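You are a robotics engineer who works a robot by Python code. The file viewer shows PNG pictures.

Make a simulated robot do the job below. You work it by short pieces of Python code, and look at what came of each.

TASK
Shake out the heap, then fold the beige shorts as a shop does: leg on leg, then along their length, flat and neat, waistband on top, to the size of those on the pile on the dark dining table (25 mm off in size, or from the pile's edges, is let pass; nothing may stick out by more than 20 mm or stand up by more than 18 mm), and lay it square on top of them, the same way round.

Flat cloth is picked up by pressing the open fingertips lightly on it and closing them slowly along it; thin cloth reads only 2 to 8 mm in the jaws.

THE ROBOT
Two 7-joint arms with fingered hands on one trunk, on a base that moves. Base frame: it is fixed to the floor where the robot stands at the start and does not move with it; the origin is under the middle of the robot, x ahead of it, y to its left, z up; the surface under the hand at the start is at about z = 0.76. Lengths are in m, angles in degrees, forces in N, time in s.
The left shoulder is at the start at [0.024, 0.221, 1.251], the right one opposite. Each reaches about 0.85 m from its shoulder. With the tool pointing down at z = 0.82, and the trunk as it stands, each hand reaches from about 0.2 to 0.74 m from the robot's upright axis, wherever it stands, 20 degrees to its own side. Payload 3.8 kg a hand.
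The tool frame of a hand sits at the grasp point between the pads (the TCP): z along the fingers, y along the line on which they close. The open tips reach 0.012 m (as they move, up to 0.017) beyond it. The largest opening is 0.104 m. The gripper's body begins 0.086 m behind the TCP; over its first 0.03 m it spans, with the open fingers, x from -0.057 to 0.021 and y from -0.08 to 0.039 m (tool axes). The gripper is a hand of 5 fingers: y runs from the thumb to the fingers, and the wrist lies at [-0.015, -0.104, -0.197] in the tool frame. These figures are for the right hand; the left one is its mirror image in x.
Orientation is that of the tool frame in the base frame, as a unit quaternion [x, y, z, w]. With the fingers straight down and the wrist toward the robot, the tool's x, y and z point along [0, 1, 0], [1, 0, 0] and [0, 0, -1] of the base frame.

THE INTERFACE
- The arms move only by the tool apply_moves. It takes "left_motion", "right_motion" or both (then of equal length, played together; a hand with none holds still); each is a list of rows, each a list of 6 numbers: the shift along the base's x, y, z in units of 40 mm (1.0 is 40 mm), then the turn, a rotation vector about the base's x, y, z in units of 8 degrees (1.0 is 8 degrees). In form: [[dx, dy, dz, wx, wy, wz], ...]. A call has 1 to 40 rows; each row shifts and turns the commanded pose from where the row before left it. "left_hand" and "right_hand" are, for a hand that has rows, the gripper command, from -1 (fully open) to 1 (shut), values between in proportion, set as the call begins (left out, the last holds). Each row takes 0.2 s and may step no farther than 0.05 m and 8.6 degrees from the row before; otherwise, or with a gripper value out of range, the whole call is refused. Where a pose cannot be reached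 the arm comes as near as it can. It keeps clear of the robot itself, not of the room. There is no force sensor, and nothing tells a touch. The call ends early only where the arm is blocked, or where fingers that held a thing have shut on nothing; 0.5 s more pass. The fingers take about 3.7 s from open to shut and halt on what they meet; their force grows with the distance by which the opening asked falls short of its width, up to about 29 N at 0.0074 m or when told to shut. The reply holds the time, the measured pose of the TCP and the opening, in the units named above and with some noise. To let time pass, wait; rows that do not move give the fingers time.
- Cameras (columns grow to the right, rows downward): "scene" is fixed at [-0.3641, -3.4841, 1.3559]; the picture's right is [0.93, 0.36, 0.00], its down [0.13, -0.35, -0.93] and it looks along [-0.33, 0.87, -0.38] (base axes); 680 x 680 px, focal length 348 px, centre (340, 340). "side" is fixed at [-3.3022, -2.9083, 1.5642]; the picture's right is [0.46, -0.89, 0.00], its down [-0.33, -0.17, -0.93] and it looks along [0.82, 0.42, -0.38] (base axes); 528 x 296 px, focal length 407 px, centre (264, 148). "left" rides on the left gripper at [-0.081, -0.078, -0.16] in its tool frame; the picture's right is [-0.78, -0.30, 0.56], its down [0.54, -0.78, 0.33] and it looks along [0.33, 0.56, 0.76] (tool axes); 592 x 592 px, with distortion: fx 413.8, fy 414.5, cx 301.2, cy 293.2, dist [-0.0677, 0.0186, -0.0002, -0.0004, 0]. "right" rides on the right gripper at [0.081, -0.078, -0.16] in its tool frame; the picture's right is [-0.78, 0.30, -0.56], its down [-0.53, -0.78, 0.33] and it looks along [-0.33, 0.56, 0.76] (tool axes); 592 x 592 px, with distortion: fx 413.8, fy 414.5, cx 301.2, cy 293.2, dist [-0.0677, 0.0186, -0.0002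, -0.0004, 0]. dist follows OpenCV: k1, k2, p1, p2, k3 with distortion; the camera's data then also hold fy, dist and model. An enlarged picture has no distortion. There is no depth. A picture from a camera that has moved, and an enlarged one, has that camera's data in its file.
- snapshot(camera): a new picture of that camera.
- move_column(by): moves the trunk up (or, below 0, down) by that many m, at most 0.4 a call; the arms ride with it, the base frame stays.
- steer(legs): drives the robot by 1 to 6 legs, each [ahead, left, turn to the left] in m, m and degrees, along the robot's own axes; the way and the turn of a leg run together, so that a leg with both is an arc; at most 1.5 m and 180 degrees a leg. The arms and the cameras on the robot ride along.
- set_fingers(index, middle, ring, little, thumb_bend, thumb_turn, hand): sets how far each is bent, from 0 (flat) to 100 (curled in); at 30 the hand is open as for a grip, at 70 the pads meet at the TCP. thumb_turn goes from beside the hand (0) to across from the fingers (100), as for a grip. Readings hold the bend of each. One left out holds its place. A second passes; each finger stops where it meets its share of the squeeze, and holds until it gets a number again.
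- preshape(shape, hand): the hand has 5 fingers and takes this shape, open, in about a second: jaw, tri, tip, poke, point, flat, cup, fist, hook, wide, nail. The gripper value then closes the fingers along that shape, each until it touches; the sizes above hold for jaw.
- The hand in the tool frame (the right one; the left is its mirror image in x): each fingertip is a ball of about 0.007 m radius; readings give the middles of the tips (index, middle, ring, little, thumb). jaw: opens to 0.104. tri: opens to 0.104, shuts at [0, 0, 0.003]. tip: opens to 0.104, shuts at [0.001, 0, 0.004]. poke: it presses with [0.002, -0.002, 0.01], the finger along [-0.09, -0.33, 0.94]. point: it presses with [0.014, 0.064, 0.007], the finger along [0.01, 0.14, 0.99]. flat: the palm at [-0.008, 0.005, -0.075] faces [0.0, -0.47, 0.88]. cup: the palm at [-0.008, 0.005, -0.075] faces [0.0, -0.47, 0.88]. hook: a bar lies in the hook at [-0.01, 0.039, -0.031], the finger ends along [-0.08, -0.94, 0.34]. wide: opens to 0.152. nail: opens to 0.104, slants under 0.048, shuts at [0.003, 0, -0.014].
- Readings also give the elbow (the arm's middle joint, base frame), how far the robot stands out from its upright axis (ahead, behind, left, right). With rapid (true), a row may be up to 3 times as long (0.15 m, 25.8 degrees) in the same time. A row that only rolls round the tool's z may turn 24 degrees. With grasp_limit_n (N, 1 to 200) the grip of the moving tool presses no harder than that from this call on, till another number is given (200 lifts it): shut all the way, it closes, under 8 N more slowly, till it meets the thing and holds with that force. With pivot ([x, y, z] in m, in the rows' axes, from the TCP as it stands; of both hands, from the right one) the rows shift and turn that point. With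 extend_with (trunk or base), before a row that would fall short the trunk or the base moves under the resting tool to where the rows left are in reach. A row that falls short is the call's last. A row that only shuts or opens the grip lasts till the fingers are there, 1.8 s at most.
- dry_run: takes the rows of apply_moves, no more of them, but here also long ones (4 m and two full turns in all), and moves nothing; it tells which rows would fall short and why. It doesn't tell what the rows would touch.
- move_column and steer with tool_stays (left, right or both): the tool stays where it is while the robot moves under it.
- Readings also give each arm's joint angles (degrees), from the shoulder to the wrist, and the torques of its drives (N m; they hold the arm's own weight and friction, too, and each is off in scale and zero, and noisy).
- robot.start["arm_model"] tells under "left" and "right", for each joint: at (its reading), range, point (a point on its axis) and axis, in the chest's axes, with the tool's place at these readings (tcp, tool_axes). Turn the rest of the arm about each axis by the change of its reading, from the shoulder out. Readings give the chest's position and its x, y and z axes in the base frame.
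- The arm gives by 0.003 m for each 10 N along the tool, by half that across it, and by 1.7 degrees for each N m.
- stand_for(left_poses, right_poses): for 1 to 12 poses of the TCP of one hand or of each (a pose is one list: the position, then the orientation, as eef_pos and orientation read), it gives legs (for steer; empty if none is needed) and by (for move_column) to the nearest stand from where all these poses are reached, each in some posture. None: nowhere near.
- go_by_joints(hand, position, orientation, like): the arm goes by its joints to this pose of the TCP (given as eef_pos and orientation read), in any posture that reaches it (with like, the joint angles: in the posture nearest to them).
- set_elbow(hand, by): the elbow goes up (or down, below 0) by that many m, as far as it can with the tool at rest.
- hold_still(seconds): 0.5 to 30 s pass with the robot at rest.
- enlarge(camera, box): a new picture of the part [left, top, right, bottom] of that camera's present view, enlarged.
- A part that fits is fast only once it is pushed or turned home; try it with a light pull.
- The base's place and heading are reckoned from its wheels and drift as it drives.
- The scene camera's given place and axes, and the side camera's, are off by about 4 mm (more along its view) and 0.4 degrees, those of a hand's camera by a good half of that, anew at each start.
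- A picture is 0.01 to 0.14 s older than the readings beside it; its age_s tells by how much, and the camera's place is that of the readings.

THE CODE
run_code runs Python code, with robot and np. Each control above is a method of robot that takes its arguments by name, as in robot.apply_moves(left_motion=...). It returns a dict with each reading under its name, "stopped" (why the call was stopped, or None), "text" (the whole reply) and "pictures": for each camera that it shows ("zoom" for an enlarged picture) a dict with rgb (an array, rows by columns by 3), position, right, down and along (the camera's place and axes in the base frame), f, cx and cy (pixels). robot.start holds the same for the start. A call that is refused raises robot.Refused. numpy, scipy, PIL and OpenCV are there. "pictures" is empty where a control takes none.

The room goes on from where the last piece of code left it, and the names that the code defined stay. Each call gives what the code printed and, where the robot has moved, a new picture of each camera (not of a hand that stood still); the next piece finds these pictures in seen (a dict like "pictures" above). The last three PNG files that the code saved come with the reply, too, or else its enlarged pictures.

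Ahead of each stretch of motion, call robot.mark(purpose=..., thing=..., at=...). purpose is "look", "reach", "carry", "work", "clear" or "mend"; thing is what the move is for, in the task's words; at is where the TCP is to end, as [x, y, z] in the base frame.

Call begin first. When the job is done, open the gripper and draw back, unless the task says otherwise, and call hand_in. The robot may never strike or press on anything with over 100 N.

Request:
begin()

```text
The code runs in /workdir/runs/start0.
clock: 0.0
left_eef_pos: [0.4916, -0.0551, 1.0388]
left_orientation: [0.708, 0.706, -0.001, -0.001]
left_grip_width: 0.1035
left_shape: jaw
left_bend: [30.0, 30.0, 30.0, 30.0, 30.0, 97.0]
left_fingertips: [[-0.0058, 0.0579, 0.0031], [0.0107, 0.0583, 0.0035], [0.0276, 0.0604, -0.0004], [0.0433, 0.0571, -0.019], [0.0, -0.0594, 0.0016]]
left_joint angles: [83.2, 17.0, -82.6, 99.1, 45.4, -89.3, 79.1]
left_joint torques: [14.88, -1.22, 8.27, 1.07, -0.87, 0.18, 0.01]
left_elbow: [0.308, 0.2779, 1.207]
right_eef_pos: [0.3182, -0.4144, 1.0312]
right_orientation: [0.708, 0.706, -0.004, 0.002]
right_grip_width: 0.1037
right_shape: jaw
right_bend: [30.0, 30.0, 30.0, 30.0, 30.0, 97.0]
right_fingertips: [[0.0064, 0.0584, 0.0022], [-0.0112, 0.0588, 0.0042], [-0.0282, 0.0595, 0.0002], [-0.0426, 0.0571, -0.0181], [0.0003, -0.0598, 0.0018]]
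right_joint angles: [19.6, 141.1, -49.9, 137.6, 85.2, -7.1, 34.9]
right_joint torques: [3.77, 9.13, 4.19, -3.25, -0.14, 0.7, -0.07]
right_elbow: [-0.0201, -0.422, 1.461]
trunk travel left (down, up): [-0.324, 0.132]
robot x, y, heading: [-0.0024, -0.0008, -0.0]
stands out: [0.57, 0.32, 0.34, 0.49]
chest position: [-0.0162, 0.0, 1.253]
chest axes: [[0.9989, 0.0, -0.0478], [0.0, 1.0, 0.0001], [0.0478, -0.0001, 0.9989]]
at 0 s; pictures: scene, right, left, side
```

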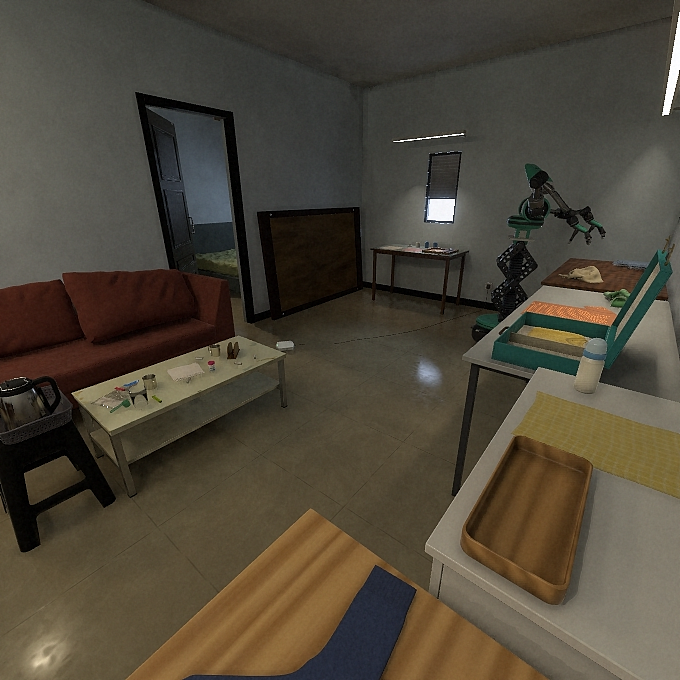

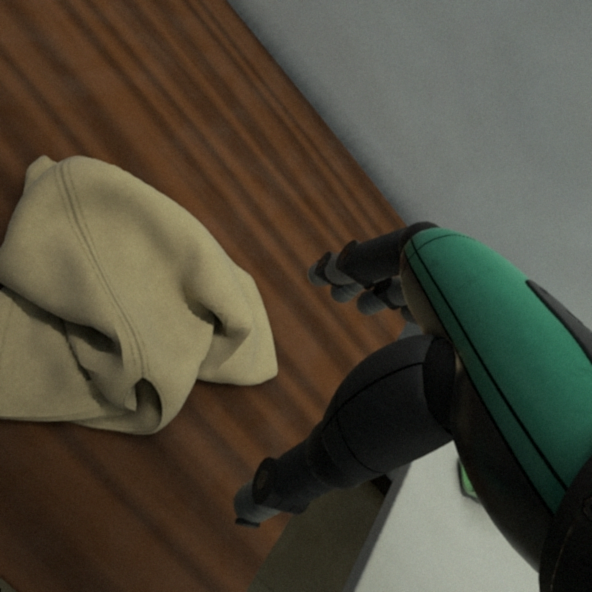

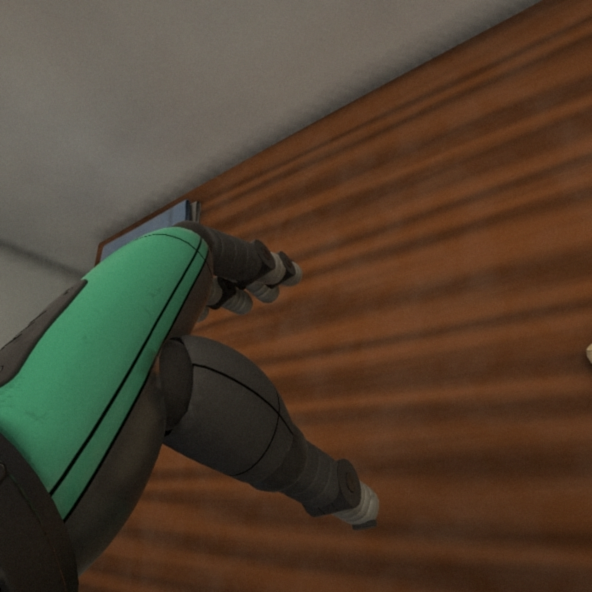

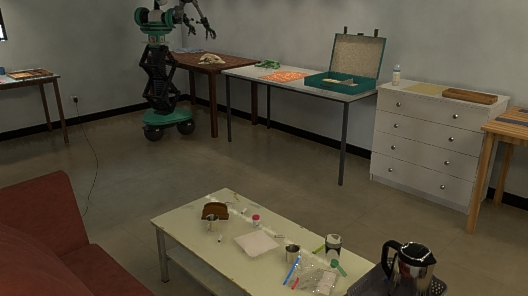

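```python
import json
print(robot.start.keys())
print(robot.start['text'] if 'text' in robot.start else '')
print(json.dumps(robot.start['arm_model']))
for k,v in robot.start['pictures'].items():
    print(k,{a:b for a,b in v.items() if a!='rgb'})
a=robot.enlarge(camera='scene',box=[535,230,665,310])
b=robot.enlarge(camera='side',box=[160,30,270,90])
print(a['text'])
print({a_:b_ for a_,b_ in a['pictures']['zoom'].items() if a_!='rgb'})
```

```text
dict_keys(['stopped', 'text', 'clock', 'left_eef_pos', 'left_orientation', 'left_grip_width', 'left_shape', 'left_bend', 'left_fingertips', 'left_joint angles', 'left_joint torques', 'left_elbow', 'right_eef_pos', 'right_orientation', 'right_grip_width', 'right_shape', 'right_bend', 'right_fingertips', 'right_joint angles', 'right_joint torques', 'right_elbow', 'trunk travel left (down, up)', 'robot x, y, heading', 'stands out', 'chest position', 'chest axes', 'pictures', 'arm_model'])
clock: 0.0
left_eef_pos: [0.4916, -0.0551, 1.0388]
left_orientation: [0.708, 0.706, -0.001, -0.001]
left_grip_width: 0.1035
left_shape: jaw
left_bend: [30.0, 30.0, 30.0, 30.0, 30.0, 97.0]
left_fingertips: [[-0.0058, 0.0579, 0.0031], [0.0107, 0.0583, 0.0035], [0.0276, 0.0604, -0.0004], [0.0433, 0.0571, -0.019], [0.0, -0.0594, 0.0016]]
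left_joint angles: [83.2, 17.0, -82.6, 99.1, 45.4, -89.3, 79.1]
left_joint torques: [14.88, -1.22, 8.27, 1.07, -0.87, 0.18, 0.01]
left_elbow: [0.308, 0.2779, 1.207]
right_eef_pos: [0.3182, -0.4144, 1.0312]
right_orientation: [0.708, 0.706, -0.004, 0.002]
right_grip_width: 0.1037
right_shape: jaw
right_bend: [30.0, 30.0, 30.0, 30.0, 30.0, 97.0]
right_fingertips: [[0.0064, 0.0584, 0.0022], [-0.0112, 0.0588, 0.0042], [-0.0282, 0.0595, 0.0002], [-0.0426, 0.0571, -0.0181], [0.0003, -0.0598, 0.0018]]
right_joint angles: [19.6, 141.1, -49.9, 137.6, 85.2, -7.1, 34.9]
right_joint torques: [3.77, 9.13, 4.19, -3.25, -0.14, 0.7, -0.07]
right_elbow: [-0.0201, -0.422, 1.461]
trunk travel left (down, up): [-0.324, 0.132]
robot x, y, heading: [-0.0024, -0.0008, -0.0]
stands out: [0.57, 0.32, 0.34, 0.49]
chest position: [-0.0162, 0.0, 1.253]
chest axes: [[0.9989, 0.0, -0.0478], [0.0, 1.0, 0.0001], [0.0478, -0.0001, 0.9989]]
{"left": {"at": [83.17, 17.0, -82.62, 99.09, 45.39, -89.29, 79.12], "range": [[-66.0, 170.0], [-23.0, 147.0], [-147.0, 147.0], [2.0, 144.0], [-164.0, 164.0], [-115.0, 115.0], [-172.0, 172.0]], "point": [[0.0398, 0.1522, 0.0002], [0.0398, 0.2212, 0.0002], [0.123, 0.2468, -0.0097], [0.326, 0.2786, -0.0302], [0.3709, 0.1795, -0.0215], [0.4042, -0.0396, 0.003], [0.4392, -0.0397, -0.0394]], "axis": [[0.0, -1.0, 0.0001], [0.1188, 0.0001, 0.9929], [-0.9495, -0.2924, 0.1136], [-0.0805, -0.123, -0.9891], [-0.1493, 0.9826, -0.11], [-0.7581, -0.1852, -0.6253], [-0.6366, 0.0022, 0.7712]], "slides": [false, false, false, false, false, false, false], "tcp": [0.5172, -0.055, -0.1894], "tool_axes": [[0.0042, 1.0, 0.0006], [0.999, -0.0042, 0.0443], [0.0443, 0.0004, -0.999]]}, "right": {"at": [19.56, 141.14, -49.87, 137.61, 85.24, -7.15, 34.95], "range": [[-66.0, 170.0], [-23.0, 147.0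], [-147.0, 147.0], [2.0, 144.0], [-164.0, 164.0], [-115.0, 115.0], [-172.0, 172.0]], "point": [[0.0398, -0.152, 0.0003], [0.0398, -0.221, 0.0003], [0.0169, -0.2759, 0.0646], [-0.0137, -0.4218, 0.2076], [0.0725, -0.4408, 0.1435], [0.2309, -0.427, -0.0129], [0.2659, -0.4275, -0.0553]], "axis": [[0.0, -1.0, 0.0001], [-0.9422, 0.0, -0.335], [-0.2608, -0.6274, 0.7337], [0.585, 0.5019, 0.6371], [0.7104, 0.0619, -0.701], [0.4385, -0.8181, 0.3721], [0.6364, -0.0097, -0.7713]], "slides": [false, false, false, false, false, false, false], "tcp": [0.344, -0.4142, -0.2055], "tool_axes": [[0.0041, 0.9999, -0.0092], [0.999, -0.0037, 0.0441], [0.0441, -0.0094, -0.999]]}}
scene {'position': array([-0.3641, -3.4841,  1.3559]), 'right': array([0.9344, 0.3563, 0.    ]), 'down': array([ 0.1346, -0.353 , -0.9259]), 'along': array([-0.3299,  0.8651, -0.3777]), 'f': 347.7, 'cx': 340.0, 'cy': 340.0, 'age_s': 0.12}
right {'position': array([ 0.2411, -0.331 ,  1.1902]), 'right': array([ 0.2967, -0.7715,  0.5628]), 'down': array([-0.7795, -0.5361, -0.324 ]), 'along': array([ 0.5516, -0.3427, -0.7605]), 'f': 413.8, 'cx': 301.2, 'cy': 293.2, 'fy': 414.5, 'dist': array([-0.0677,  0.0186, -0.0002, -0.0004,  0.    ]), 'model': 'radial', 'age_s': 0.098}
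left {'position': array([ 0.4128, -0.1363,  1.1994]), 'right': array([-0.3008, -0.775 , -0.5557]), 'down': array([-0.7766,  0.5374, -0.329 ]), 'along': array([ 0.5536,  0.3326, -0.7635]), 'f': 413.8, 'cx': 301.2, 'cy': 293.2, 'fy': 414.5, 'dist': array([-0.0677,  0.0186, -0.0002, -0.0004,  0.    ]), 'model': 'radial', 'age_s': 0.112}
side {'position': array([-3.3022, -2.9083,  1.5642]), 'right': array([ 0.4577, -0.8891,  0.    ]), 'down': array([-0.334 , -0.1719, -0.9268]), 'along': array([ 0.824 ,  0.4241, -0.3756]), 'f': 406.6, 'cx': 264.0, 'cy': 148.0, 'age_s': 0.114}
5.23 times; it has an f, cx and cy of its own
{'position': array([-0.3641, -3.4841,  1.3559]), 'right': array([0.9344, 0.3563, 0.    ]), 'down': array([ 0.1346, -0.353 , -0.9259]), 'along': array([-0.3299,  0.8651, -0.3777]), 'f': 1818.9, 'cx': -1020.0, 'cy': 706.2, 'age_s': 0.12}
at 0 s; pictures: 002_zoom.png, 003_zoom.png
```

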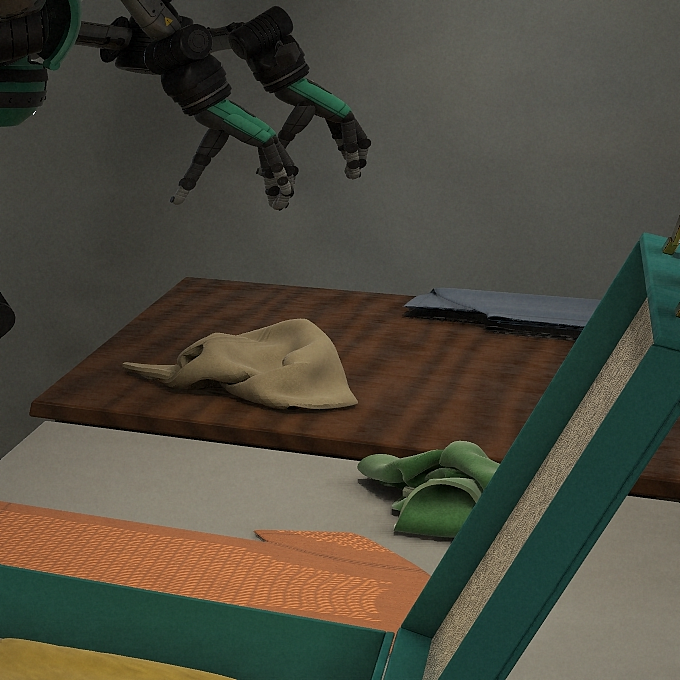

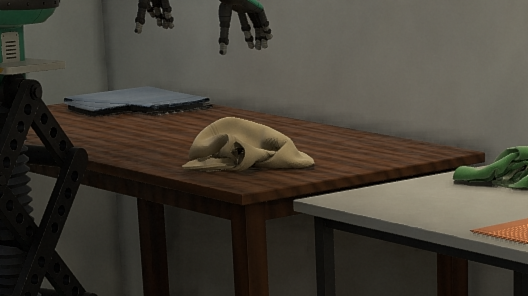

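```python
import cv2
from PIL import Image, ImageDraw
from scipy.spatial.transform import Rotation as Rot
def ray(p,u,v):
    if p.get('dist') is not None:
        K=np.array([[p['f'],0,p['cx']],[0,p['fy'],p['cy']],[0,0,1.]])
        xy=cv2.undistortPoints(np.array([[[u,v]]],float),K,np.array(p['dist'],float))[0,0]
    else: xy=[(u-p['cx'])/p['f'],(v-p['cy'])/p['f']]
    d=xy[0]*np.array(p['right'])+xy[1]*np.array(p['down'])+np.array(p['along'])
    return np.array(p['position']),d/np.linalg.norm(d)
def onz(p,u,v,z=0.76):
    o,d=ray(p,u,v); return o+d*(z-o[2])/d[2]
def proj(p,P):
    P=np.asarray(P,float)-p['position']
    zc=P@p['along']; x=P@p['right']/zc; y=P@p['down']/zc
    if p.get('dist') is not None:
        k1,k2,p1,p2,k3=p['dist']; r2=x*x+y*y; s=1+k1*r2+k2*r2*r2
        x,y=x*s+2*p1*x*y+p2*(r2+2*x*x),y*s+p1*(r2+2*y*y)+2*p2*x*y
        fy=p['fy']
    else: fy=p['f']
    u=p['f']*x+p['cx']; v=fy*y+p['cy']
    u=np.where(zc>0,u,-1e4)
    return np.stack([u,v],-1)
def tri(*obs):
    A=np.zeros((3,3));b=np.zeros(3);rs=[]
    for p,u,v in obs:
        o,d=ray(p,u,v);M=np.eye(3)-np.outer(d,d);A+=M;b+=M@o;rs.append((o,M))
    X=np.linalg.solve(A,b)
    return X,[round(float(np.linalg.norm(M@(X-o))),4) for o,M in rs]
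def ortho(p,xr=(0.15,1.05),yr=(-0.7,0.8),z=0.76,s=700,grid=0.1,name=None,gain=1.0):
    # picture up = +x, picture left = +y
    H=int((xr[1]-xr[0])*s);W=int((yr[1]-yr[0])*s)
    X=xr[1]-(np.arange(H)+.5)/s;Y=yr[1]-(np.arange(W)+.5)/s
    P=np.stack([X[:,None]*np.ones((1,W)),np.ones((H,1))*Y[None,:],np.full((H,W),z)],-1)
    uv=proj(p,P).astype(np.float32)
    im=cv2.remap(p['rgb'],uv[...,0]-.0,uv[...,1]-.0,cv2.INTER_CUBIC)
    im=np.clip(im.astype(float)*gain,0,255).astype(np.uint8)
    im=Image.fromarray(im);d=ImageDraw.Draw(im,'RGBA')
    if grid:
        for x in np.arange(np.ceil(xr[0]/grid-1e-6)*grid,xr[1],grid):
            r=(xr[1]-x)*s;d.line([(0,r),(W,r)],fill=(0,255,255,70));d.text((2,r+1),'x%.2f'%x,fill=(255,255,0,255))
        for y in np.arange(np.ceil(yr[0]/grid-1e-6)*grid,yr[1],grid):
            c=(yr[1]-y)*s;d.line([(c,0),(c,H)],fill=(0,255,255,70));d.text((c+2,2),'y%.2f'%y,fill=(255,255,0,255))
    if name: im.save(name)
    return im
S0=robot.start['pictures']
za=a['pictures']['zoom'];zb=b['pictures']['zoom']
print(tri((za,29,404),(zb,243,194)), onz(za,186,278),onz(za,29,404),onz(zb,243,194),onz(zb,486,153))
print(tri((za,358,403),(zb,314,163)))
print(tri((za,404,305),(zb,90,110)))
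ortho(S0['right'],name='o1.png',gain=1.3);ortho(S0['left'],name='o2.png',gain=1.3)
c=robot.enlarge(camera='side',box=[168,42,212,60])
Image.fromarray(c['pictures']['zoom']['rgb']).resize((1056,592),Image.LANCZOS).save('o3.png')
```

```text
(array([ 0.12257303, -0.53422921,  0.76062412]), [0.0103, 0.0103]) [0.59826334 0.93473757 0.76      ] [ 0.13267077 -0.47824648  0.76      ] [ 0.08149713 -0.56371291  0.76      ] [ 0.74296518 -0.79184025  0.76      ]
(array([ 0.53859941, -0.44770524,  0.76458774]), [0.023, 0.023])
(array([0.82319175, 0.4210621 , 0.78156329]), [0.0199, 0.0199])
at 0 s; pictures: o1.png, o2.png, o3.png
```

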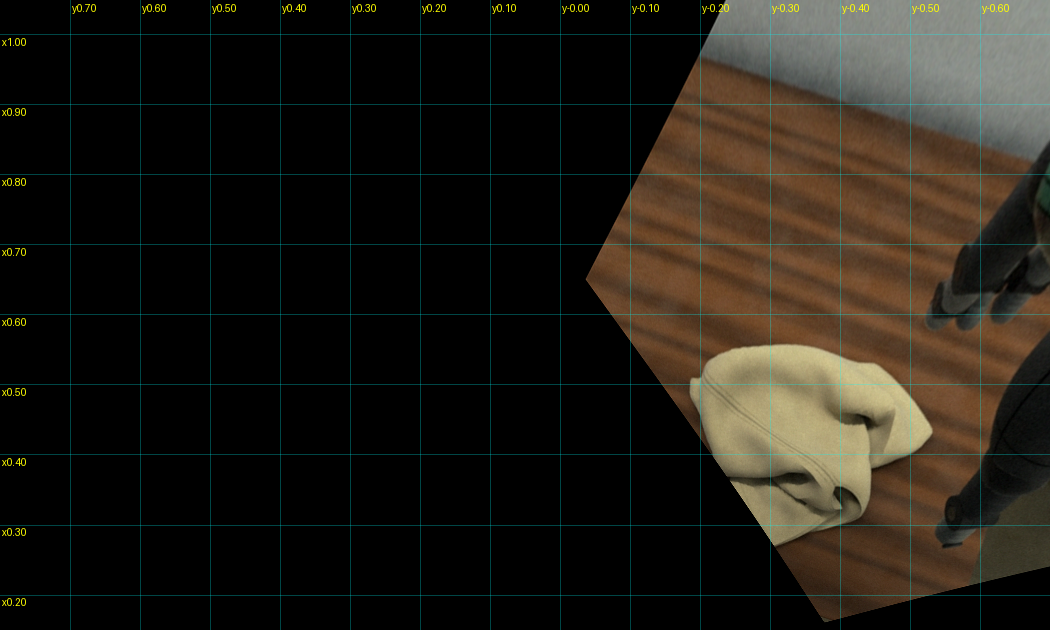

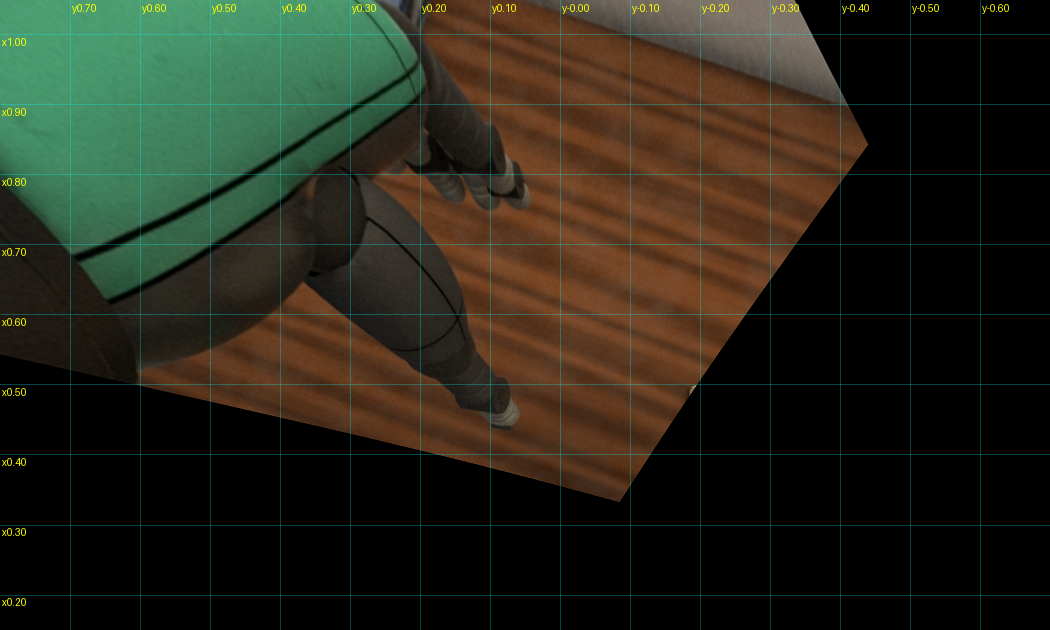

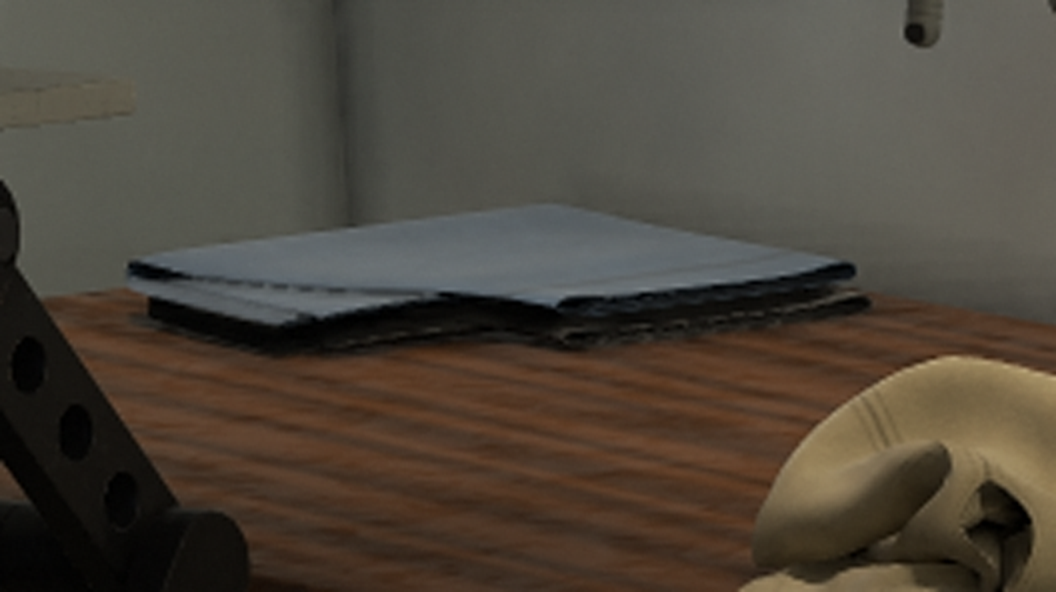

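```python
def big(pic,name,k=1.5,gain=1.0):
    im=np.clip(pic['rgb'].astype(float)*gain,0,255).astype(np.uint8)
    im=Image.fromarray(im);im=im.resize((int(im.width*k),int(im.height*k)),Image.LANCZOS);im.save(name)
def zoom(cam,box):
    return robot.enlarge(camera=cam,box=box)['pictures']['zoom']
z1=zoom('right',[0,140,310,450]);big(z1,'o1.png',1.6,1.3)
z2=zoom('scene',[555,250,611,290]);big(z2,'o2.png',1.5,1.5)
z3=zoom('scene',[605,245,655,280]);big(z3,'o3.png',1.5,1.8)
```

```text
at 0 s; pictures: o1.png, o2.png, o3.png
```

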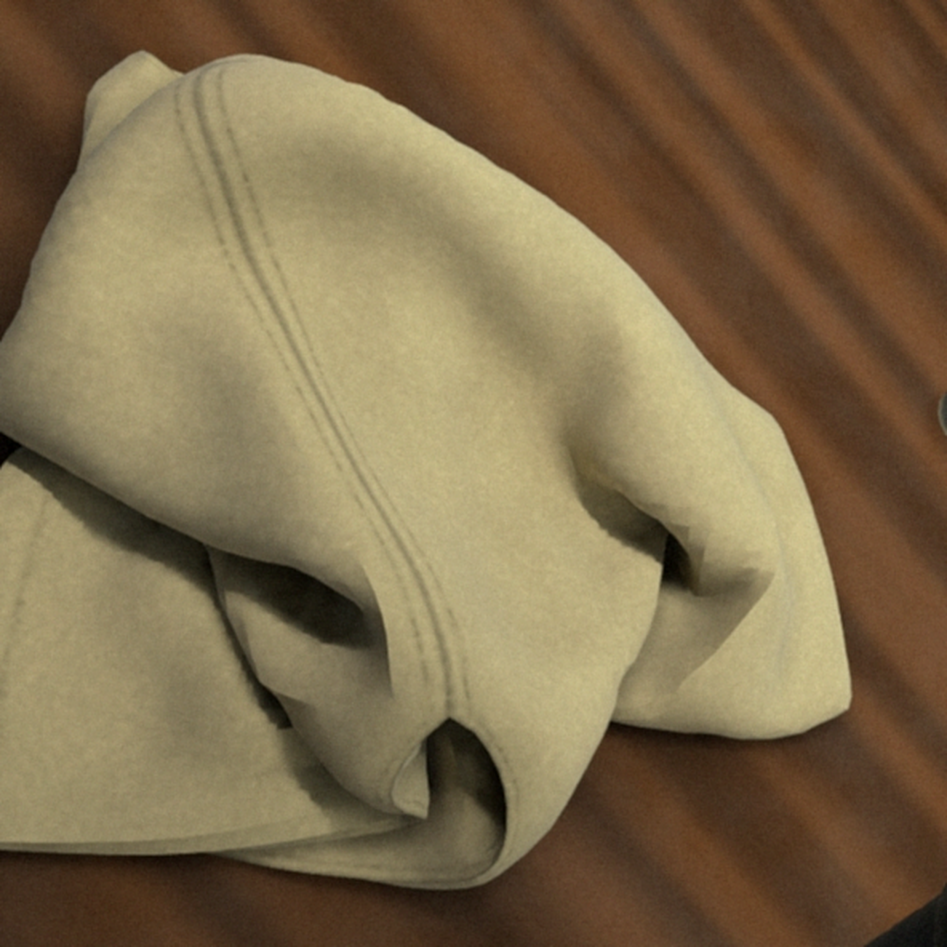

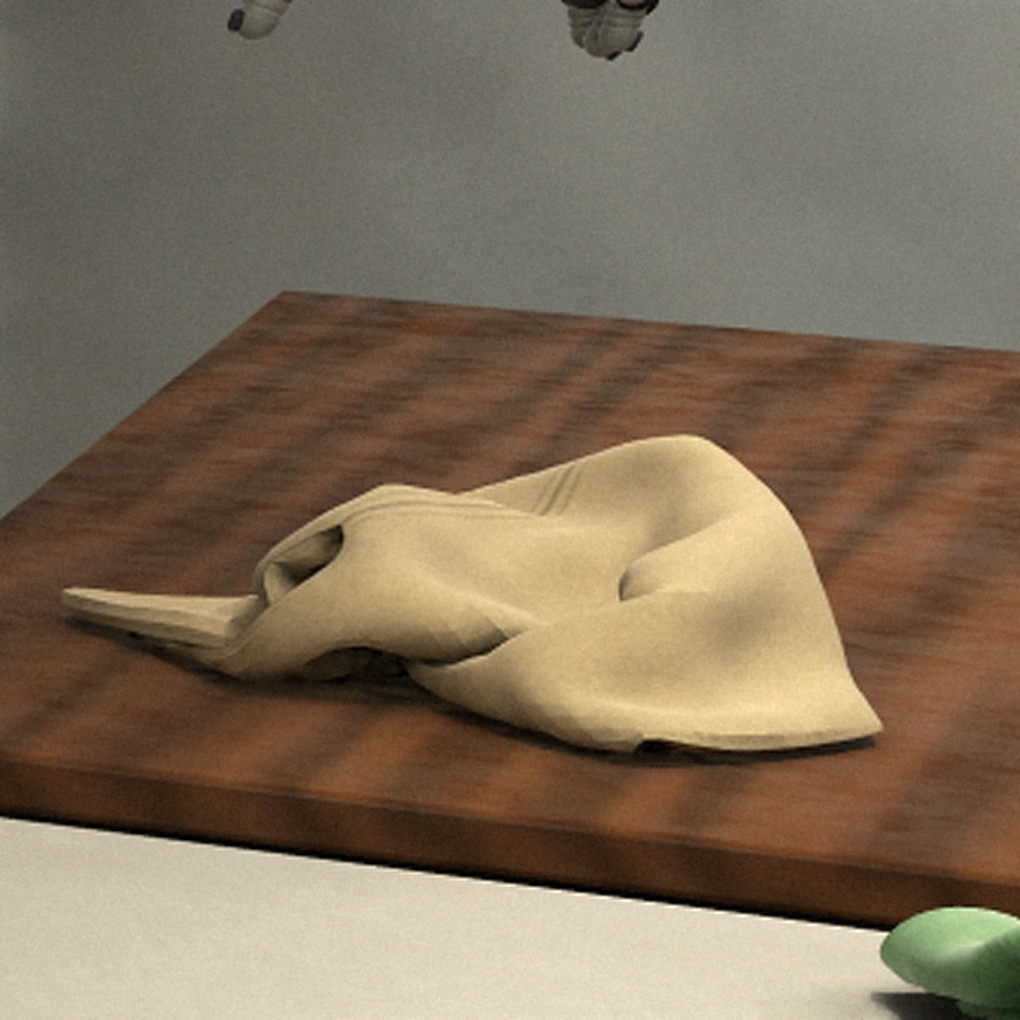

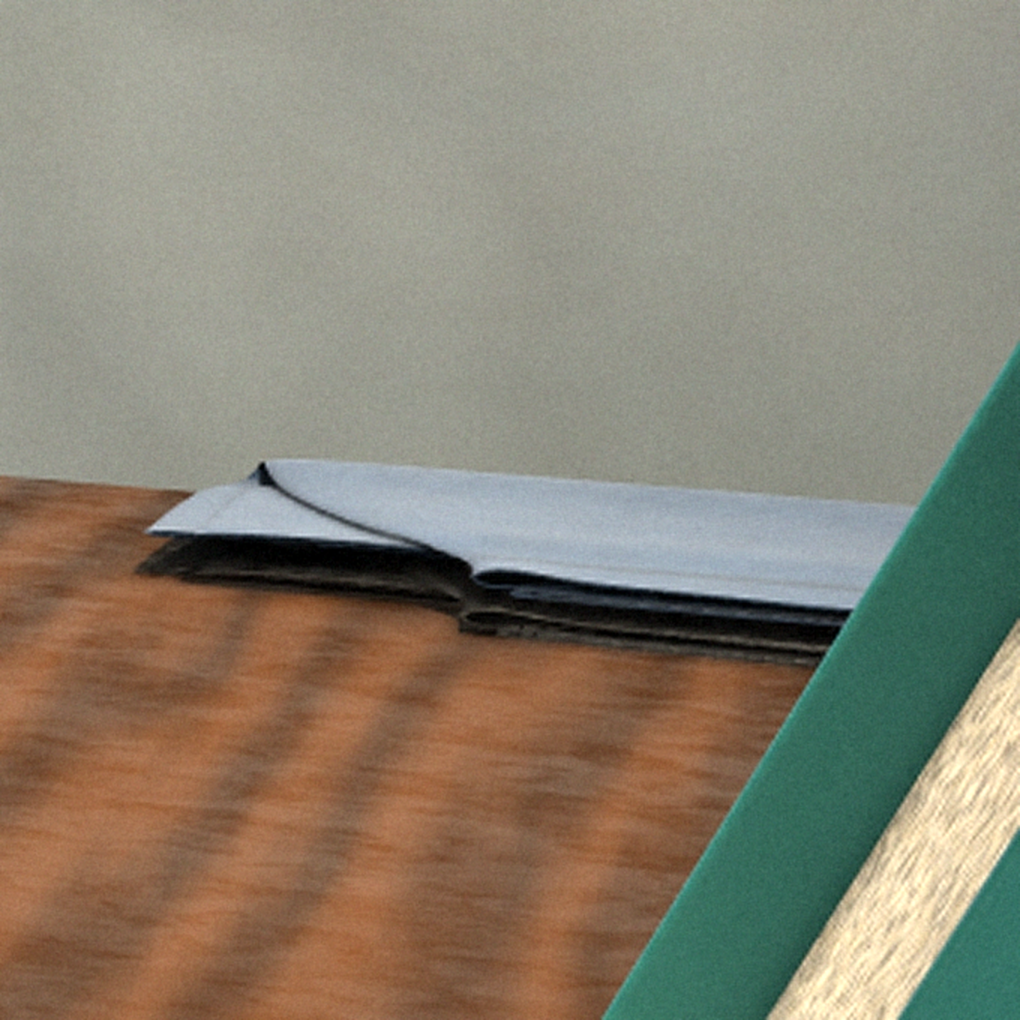

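```python
z4=zoom('left',[80,170,230,290]);big(z4,'o1.png',1.5,1.6)
z5=zoom('side',[194,48,234,70]);big(z5,'o2.png',2,1.4)
z6=zoom('side',[90,0,330,160]);big(z6,'o3.png',2,1.6)
```

```text
at 0 s; pictures: o1.png, o2.png, o3.png
```

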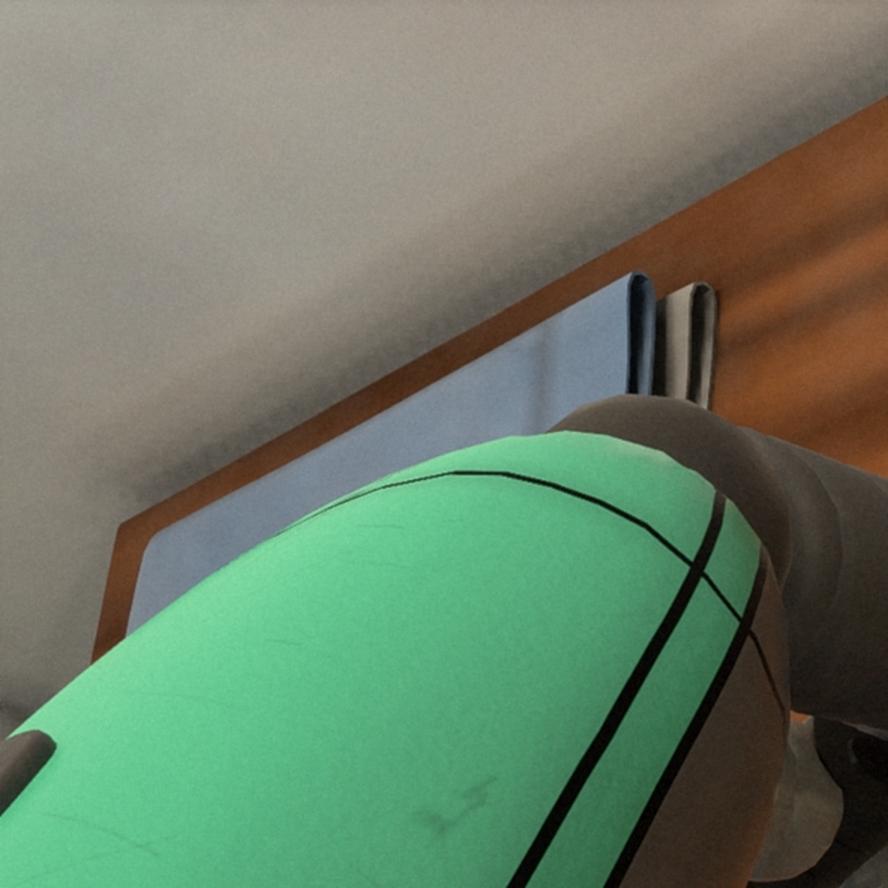

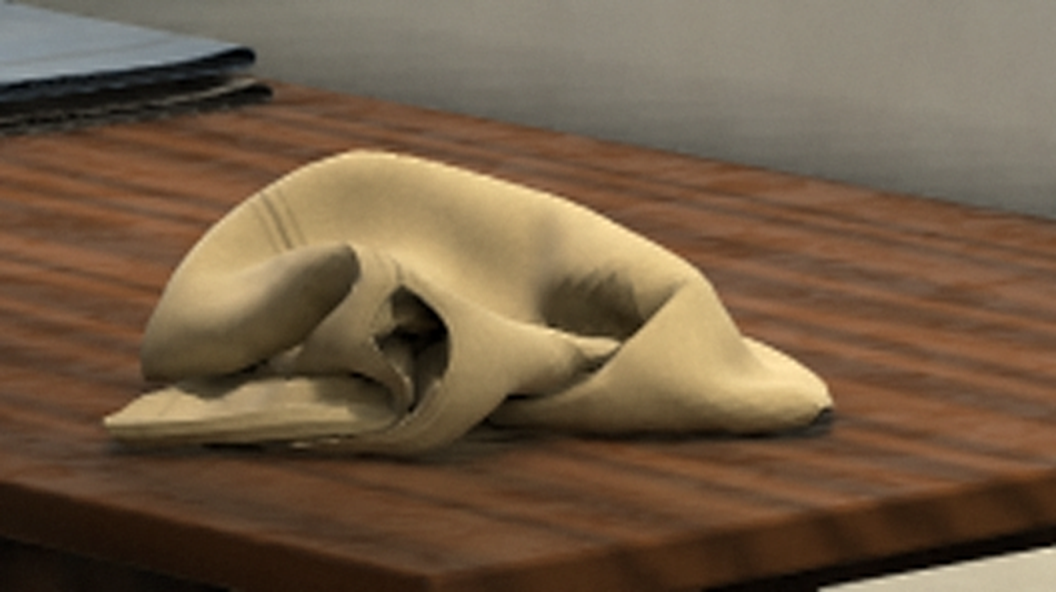

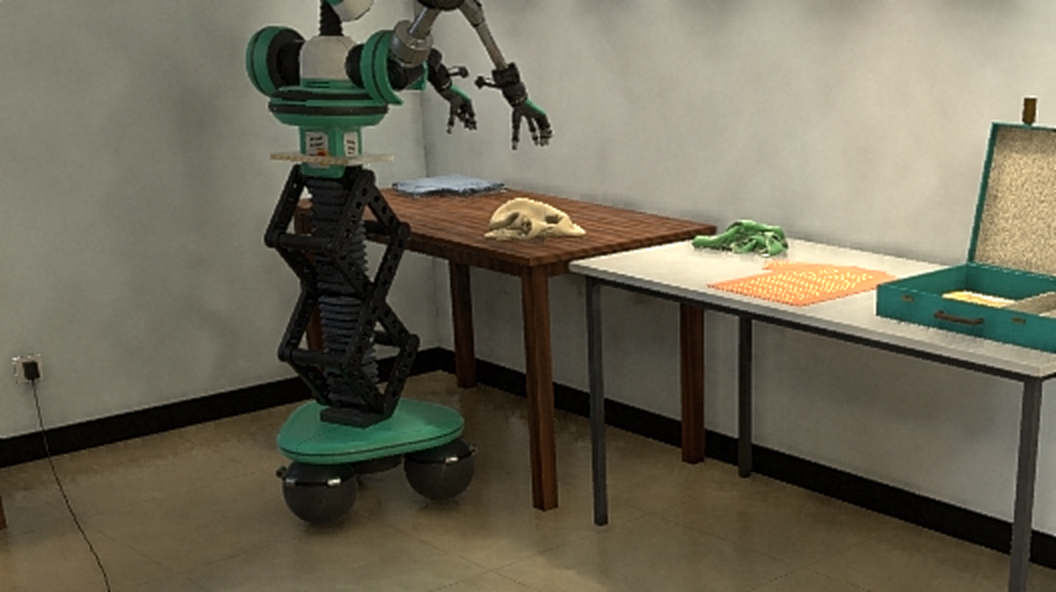

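```python
def edge_pts(p,segs,z=0.76,w=6):
    out=[]
    im=p['rgb'].astype(float); f=cv2.GaussianBlur((im[...,0]-im[...,2])/(im.sum(-1)+1),(0,0),0.8)
    from scipy.ndimage import map_coordinates
    for (a0,a1,n) in segs:
        a0=np.array(a0,float);a1=np.array(a1,float);t=(a1-a0)/np.linalg.norm(a1-a0);nn=np.array([-t[1],t[0]])
        for s in np.linspace(0,1,n):
            c=a0+(a1-a0)*s;ss=np.arange(-w,w,0.25)
            pr=np.mean([map_coordinates(f,[(c+k*t)[1]+ss*nn[1],(c+k*t)[0]+ss*nn[0]],order=1) for k in(-2,-1,0,1,2)],0)
            g=np.abs(np.gradient(pr));q=c+ss[np.argmax(g)]*nn
            out.append(onz(p,q[0],q[1],z))
    return np.array(out)
for z in (0.75,0.76,0.77):
    eL=edge_pts(S0['left'],[((215,178),(530,7),15)],z);eR=edge_pts(S0['right'],[((232,8),(400,217),15)],z)
    for e in (eL,eR,np.vstack([eL,eR])):
        k=np.polyfit(e[:,1],e[:,0],1);print(z,np.degrees(np.arctan(k[0])).round(2),k[1].round(4),np.std(np.polyval(k,e[:,1])-e[:,0]).round(4))
print('table far left corner',onz(z4,120/1.5,524/1.5))
print('pile far corners',onz(z4,637/1.5,272/1.5,0.80),onz(z4,150/1.5,540/1.5,0.80),onz(z4,700/1.5,283/1.5,0.78))
print('room corner',onz(z6,440/2,370/2,0.0),onz(z6,5/2,465/2,0.0))
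print('right edge',onz(S0['right'],250,585),onz(S0['right'],295,515))
print('near edge',onz(S0['right'],0,578),onz(S0['right'],14,591))
zc=c['pictures']['zoom']
for nm,(u,v) in dict(a=(130,265),b=(550,205),c=(855,265),d=(560,303),e=(280,322)).items(): print(nm,onz(zc,u/2,v/2,0.80))
print(tri((zc,855/2,265/2),(z4,637/1.5,272/1.5)),tri((zc,550/2,205/2),(z4,150/1.5,540/1.5)))
print(tri((zc,560/2,303/2),(z3,475/1.5,573/1.5)),tri((zc,280/2,322/2),(z3,147/1.5,530/1.5)),tri((zc,130/2,265/2),(z3,263/1.5,463/1.5)))
```

```text
0.75 18.18 1.0448 0.0004
0.75 17.55 1.0471 0.0004
0.75 17.4 1.0441 0.0026
0.76 18.18 1.0317 0.0004
0.76 17.55 1.0312 0.0004
0.76 17.63 1.0309 0.0016
0.77 18.18 1.0186 0.0004
0.77 17.55 1.0153 0.0004
0.77 17.88 1.0178 0.001
table far left corner [1.19611753 0.50356458 0.76      ]
pile far corners [1.02245902 0.1820826  0.8       ] [1.10246918 0.42812533 0.8       ] [1.02517358 0.1743134  0.78      ]
room corner [1.25683137 0.70224254 0.        ] [-0.30376714  1.23753424  0.        ]
right edge [ 0.21976398 -0.58644652  0.76      ] [ 0.29659357 -0.61457116  0.76      ]
near edge [ 0.16838673 -0.37300779  0.76      ] [ 0.16331231 -0.38702619  0.76      ]
a [0.74534164 0.43811592 0.8       ]
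b [1.01740456 0.37391055 0.8       ]
c [0.9167812  0.10508793 0.8       ]
d [0.74412385 0.16406874 0.8       ]
e [0.63052042 0.25130719 0.8       ]
(array([1.05742572, 0.20281075, 0.77548222]), [0.0023, 0.0023]) (array([1.13815597, 0.46155357, 0.77859586]), [0.0033, 0.0033])
(array([0.90309955, 0.28533677, 0.78916705]), [0.019, 0.019]) (array([0.81762086, 0.40210761, 0.78314219]), [0.0193, 0.0193]) (array([0.90592812, 0.57118212, 0.79069633]), [0.0208, 0.0208])
at 0 s; pictures: none, as the robot has not moved
```

```python
A=np.radians(17.9)
def Tm(): return np.array([[np.cos(A),np.sin(A),0],[-np.sin(A),np.cos(A),0],[0,0,1]])  # table->base
OT=np.zeros(3)
def T2B(p): return np.asarray(p,float)@Tm().T+OT
def B2T(p): return (np.asarray(p,float)-OT)@Tm()
R0=np.array([[0,1,0],[1,0,0],[0,0,-1.]])
def ori(yaw=0,tilt=0,roll=0):
    return Rot.from_matrix(Tm()@Rot.from_euler('ZYX',[yaw,-tilt,roll],degrees=True).as_matrix()@R0)
def pose(p,yaw=0,tilt=0,roll=0): return list(T2B(p))+list(ori(yaw,tilt,roll).as_quat())
for u in (0.7,0.8,0.9):
  for t in (0,30):
    r=robot.stand_for(left_poses=[pose([u,0.15,0.79],0,t)],right_poses=[pose([u,-0.15,0.79],0,t)])
    print(u,t,r['text'])
z7=zoom('scene',[460,150,640,350]);big(z7,'o1.png',1.5,1.8)
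z8=zoom('side',[110,20,240,145]);big(z8,'o2.png',2,1.8)
```

```text
0.7 0 legs: [[0.0, 0.0, -15.0]]
by: -0.3
0.7 30 legs: []
by: -0.3
0.8 0 legs: [[0.075, 0.0, 0.0], [0.0, 0.0, -15.0]]
by: -0.3
0.8 30 legs: [[0.0, 0.0, -15.0]]
by: -0.3
0.9 0 legs: None
by: None
0.9 30 legs: [[0.075, 0.0, 0.0], [0.0, 0.0, -15.0]]
by: -0.3
at 0 s; pictures: scene, side, o1.png, o2.png
```

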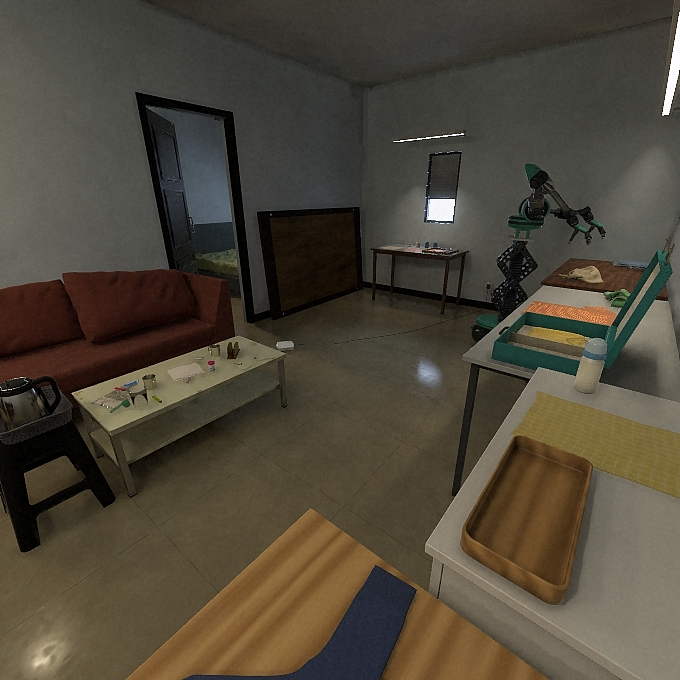

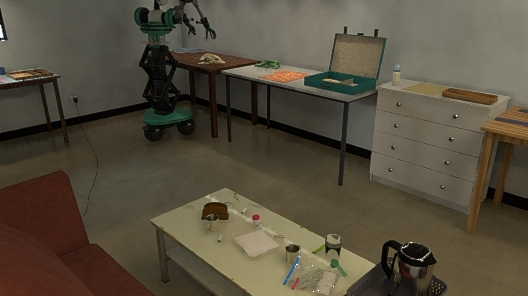

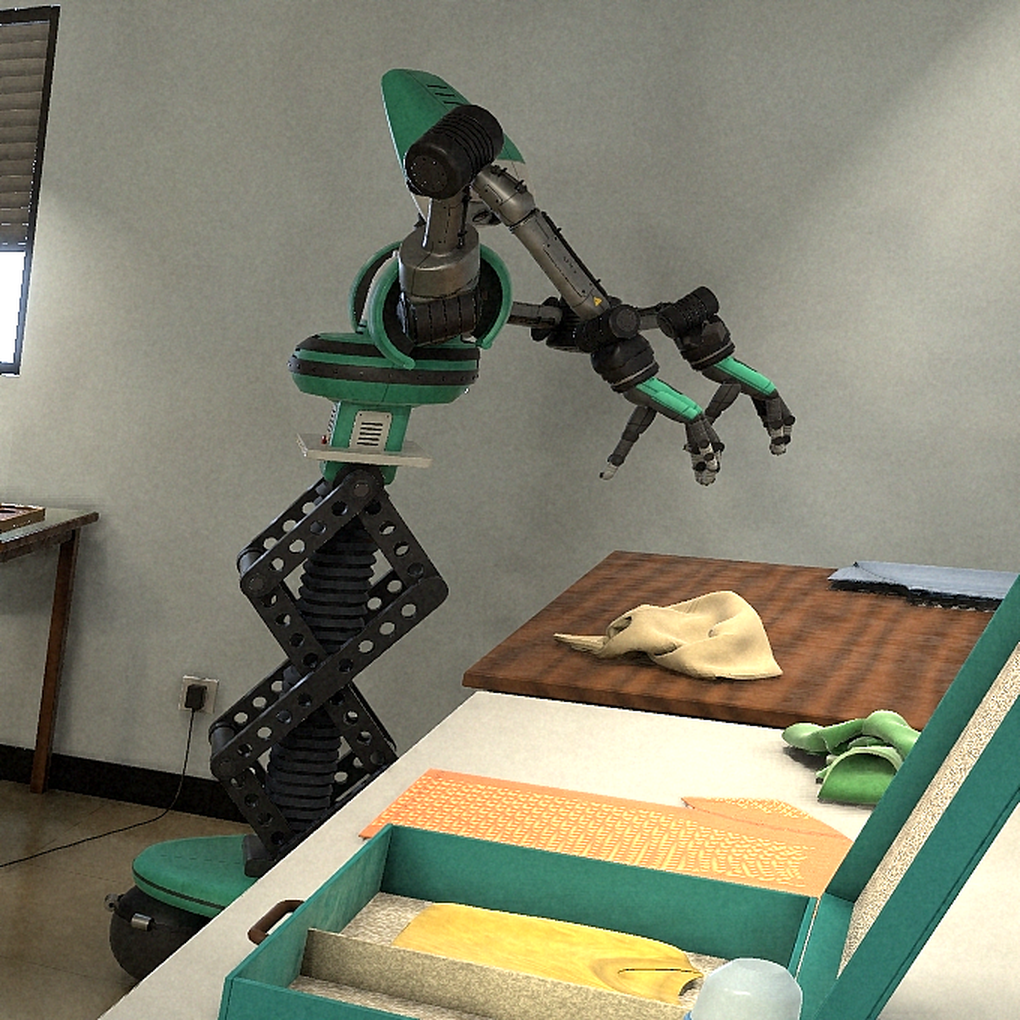

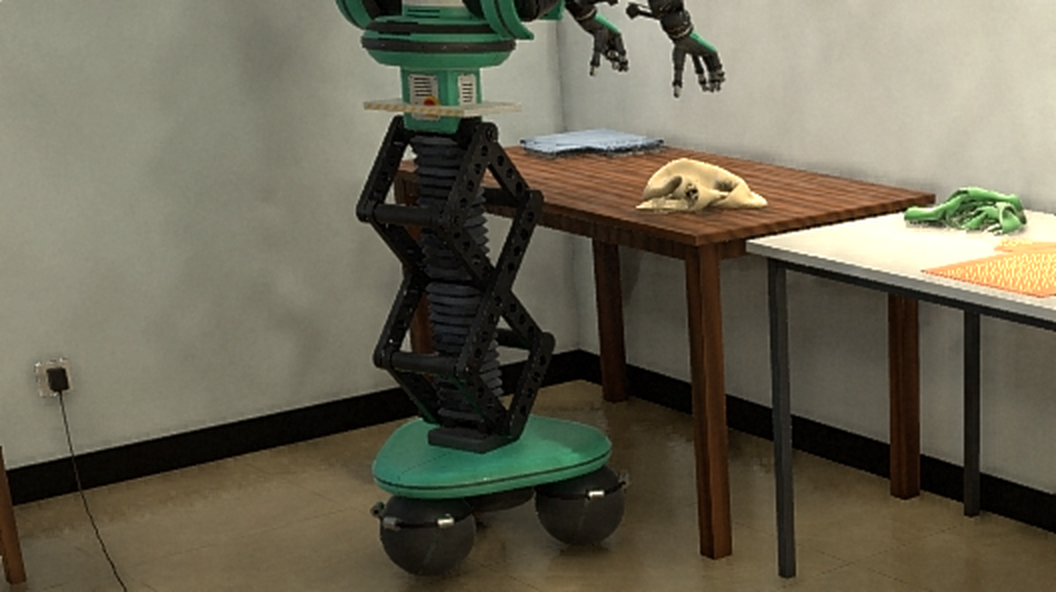

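```python
from scipy.spatial.transform import Slerp
ST={'r':robot.start}
def keep(r):
    if 'left_eef_pos' in r: ST['r']=r
    return r
def cur(h):
    r=ST['r'];return B2T(r[h+'_eef_pos']),Rot.from_quat(r[h+'_orientation'])
def ypr(R):
    e=Rot.from_matrix(Tm().T@R.as_matrix()@R0.T).as_euler('ZYX',degrees=True);return np.array([e[0],-e[1],e[2]])
def show(r=None):
    r=r or ST['r']
    print('t',r['clock'],'stopped',r['stopped'],'base',r['robot x, y, heading'],'chest',r['chest position'],'trunk',r['trunk travel left (down, up)'])
    for h in('left','right'):
        print(' ',h,B2T(r[h+'_eef_pos']).round(4),ypr(Rot.from_quat(r[h+'_orientation'])).round(1),'w',r[h+'_grip_width'],'bend',r[h+'_bend'],'q',r[h+'_joint angles'],'elb',B2T(r[h+'_elbow']).round(2))
def dense(start,wps,m=60):
    P=[start[0]];Rs=[start[1]]
    for p,R in wps:
        p0,R0_=P[-1],Rs[-1]
        p=p0 if p is None else np.array(p,float);R=R0_ if R is None else R
        d=(R*R0_.inv()).as_rotvec()
        for s in np.arange(1,m+1)/m:
            P.append(p0+(p-p0)*s);Rs.append(Rot.from_rotvec(d*s)*R0_)
    return np.array(P),Rot.concatenate(Rs)
def plan(L=None,R=None,step=0.035,ang=7.0,ease=True,starts=None):
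    H={h:w for h,w in(('left',L),('right',R)) if w}
    n=max(len(w) for w in H.values())
    D={h:dense((starts or {}).get(h) or cur(h),list(w)+[(None,None)]*(n-len(w))) for h,w in H.items()}
    cost=np.max([np.maximum(np.linalg.norm(np.diff(P,axis=0),axis=1)/step,np.degrees((Q[1:]*Q[:-1].inv()).magnitude())/ang) for P,Q in D.values()],0)+1e-9
    cum=np.r_[0,np.cumsum(cost)];tot=cum[-1]
    if ease and tot>2.5:
        N=int(np.ceil(tot+1.0));w=np.ones(N);w[0]=w[-1]=0.5
    else:
        N=max(1,int(np.ceil(tot-1e-6)));w=np.ones(N)
    s=np.r_[0,np.cumsum(w)]/w.sum()*tot
    idx=np.interp(s,cum,np.arange(len(cum)))
    out={}
    for h,(P,Q) in D.items():
        k=np.arange(len(P));Pi=np.stack([np.interp(idx,k,P[:,j]) for j in range(3)],1);Qi=Slerp(k,Q)(np.clip(idx,0,k[-1]))
        dp=np.diff(Pi,axis=0)@Tm().T;dw=np.degrees((Qi[1:]*Qi[:-1].inv()).as_rotvec())
        out[h+'_motion']=np.c_[dp/0.04,dw/8].round(5).tolist()
    return out
def dry(L=None,R=None,**k):
    rows=plan(L,R,**k)
    n=len(next(iter(rows.values())))
    if n>40:
        k=dict(k);k['step']=k.get('step',0.035)*n/38;k['ang']=k.get('ang',7)*n/38;rows=plan(L,R,**k)
    r=robot.dry_run(**rows);print('dry',n,r['text']);return r
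def go(L=None,R=None,lh=None,rh=None,step=0.035,ang=7.0,ease=True,quiet=False,starts=None,**kw):
    rows=plan(L,R,step,ang,ease,starts);n=len(next(iter(rows.values())))
    for i in range(0,n,40):
        k={a:v[i:i+40] for a,v in rows.items()}
        if i==0:
            if lh is not None:k['left_hand']=lh
            if rh is not None:k['right_hand']=rh
        r=keep(robot.apply_moves(**k,**kw))
        if r['stopped']:break
    if not quiet or r['stopped']: show(r)
    return r
def mark(purpose,thing,p): robot.mark(purpose=purpose,thing=thing,at=[float(x) for x in T2B(p)])
def onT(p,u,v,z=0.76): return B2T(onz(p,u,v,z))
def triT(*o):
    X,e=tri(*o);return B2T(X).round(4),e
def orthoT(p,ur=(0.2,1.0),vr=(-0.5,0.5),z=0.76,s=900,grid=0.1,name=None,gain=1.3,pts=None):
    H=int((ur[1]-ur[0])*s);W=int((vr[1]-vr[0])*s)
    X=ur[1]-(np.arange(H)+.5)/s;Y=vr[1]-(np.arange(W)+.5)/s
    P=T2B(np.stack([X[:,None]*np.ones((1,W)),np.ones((H,1))*Y[None,:],np.full((H,W),z)],-1))
    uv=proj(p,P).astype(np.float32)
    Q=P-p['position'];zc=Q@p['along'];bad=(np.hypot(Q@p['right'],Q@p['down'])>1.3*zc)
    im=cv2.remap(p['rgb'],uv[...,0],uv[...,1],cv2.INTER_CUBIC);im[bad]=0
    im=Image.fromarray(np.clip(im.astype(float)*gain,0,255).astype(np.uint8));d=ImageDraw.Draw(im,'RGBA')
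    if grid:
        for x in np.arange(np.ceil(ur[0]/grid-1e-6)*grid,ur[1],grid):
            r=(ur[1]-x)*s;d.line([(0,r),(W,r)],fill=(0,255,255,60));d.text((2,r+1),'u%.2f'%x,fill=(255,255,0,255))
        for y in np.arange(np.ceil(vr[0]/grid-1e-6)*grid,vr[1],grid):
            c=(vr[1]-y)*s;d.line([(c,0),(c,H)],fill=(0,255,255,60));d.text((c+2,2),'v%.2f'%y,fill=(255,255,0,255))
    for q in (pts or []):
        r=(ur[1]-q[0])*s;c=(vr[1]-q[1])*s;d.ellipse([c-3,r-3,c+3,r+3],outline=(255,0,0,255))
    if name: im.save(name)
    return im
mark('reach','beige shorts',[0.55,0.1,1.04])
r=keep(robot.steer(legs=[[0,0,-17.9]]));show();print(r['stands out'])
dry(L=[([0.66,0.02,1.0],ori(-75,0))],R=[([0.64,-0.36,1.0],ori(45,0))])
```

```text
t 1.3 stopped None base [-0.0009, 0.0027, -18.4] chest [-0.0159, 0.0045, 1.2529] trunk [-0.324, 0.132]
  left [ 0.4907 -0.0607  1.0391] [-0.8 -0.2  0.1] w 0.1035 bend [30.0, 30.0, 30.0, 30.0, 30.0, 97.0] q [83.2, 16.9, -82.6, 99.0, 45.4, -89.4, 79.1] elb [0.31 0.28 1.21]
  right [ 0.3135 -0.4181  1.031 ] [-0.8 -0.  -0.4] w 0.1037 bend [30.0, 30.0, 30.0, 30.0, 30.0, 97.0] q [19.6, 141.1, -50.0, 137.6, 85.2, -7.0, 34.9] elb [-0.02 -0.42  1.46]
[0.57, 0.35, 0.34, 0.49]
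dry 12 left hand would fall short: row 12 (row 12: the arm is stretched; short by 0.006 m and 2.0 degrees; the last pose is in reach with the trunk moved by -0.05 m; with extend_with the robot looks for a place from which the rows are in reach)
left fingertips at the last pose, as now bent (base frame): [[0.626, -0.24, 0.997], [0.643, -0.242, 0.996], [0.66, -0.244, 1.0], [0.675, -0.242, 1.019], [0.637, -0.124, 0.998]]
right fingertips at the last pose, as now bent (base frame): [[0.548, -0.507, 0.998], [0.557, -0.522, 0.997], [0.564, -0.537, 1.001], [0.569, -0.551, 1.02], [0.446, -0.566, 0.999]]
at 1 s; pictures: scene, right, left, side
```

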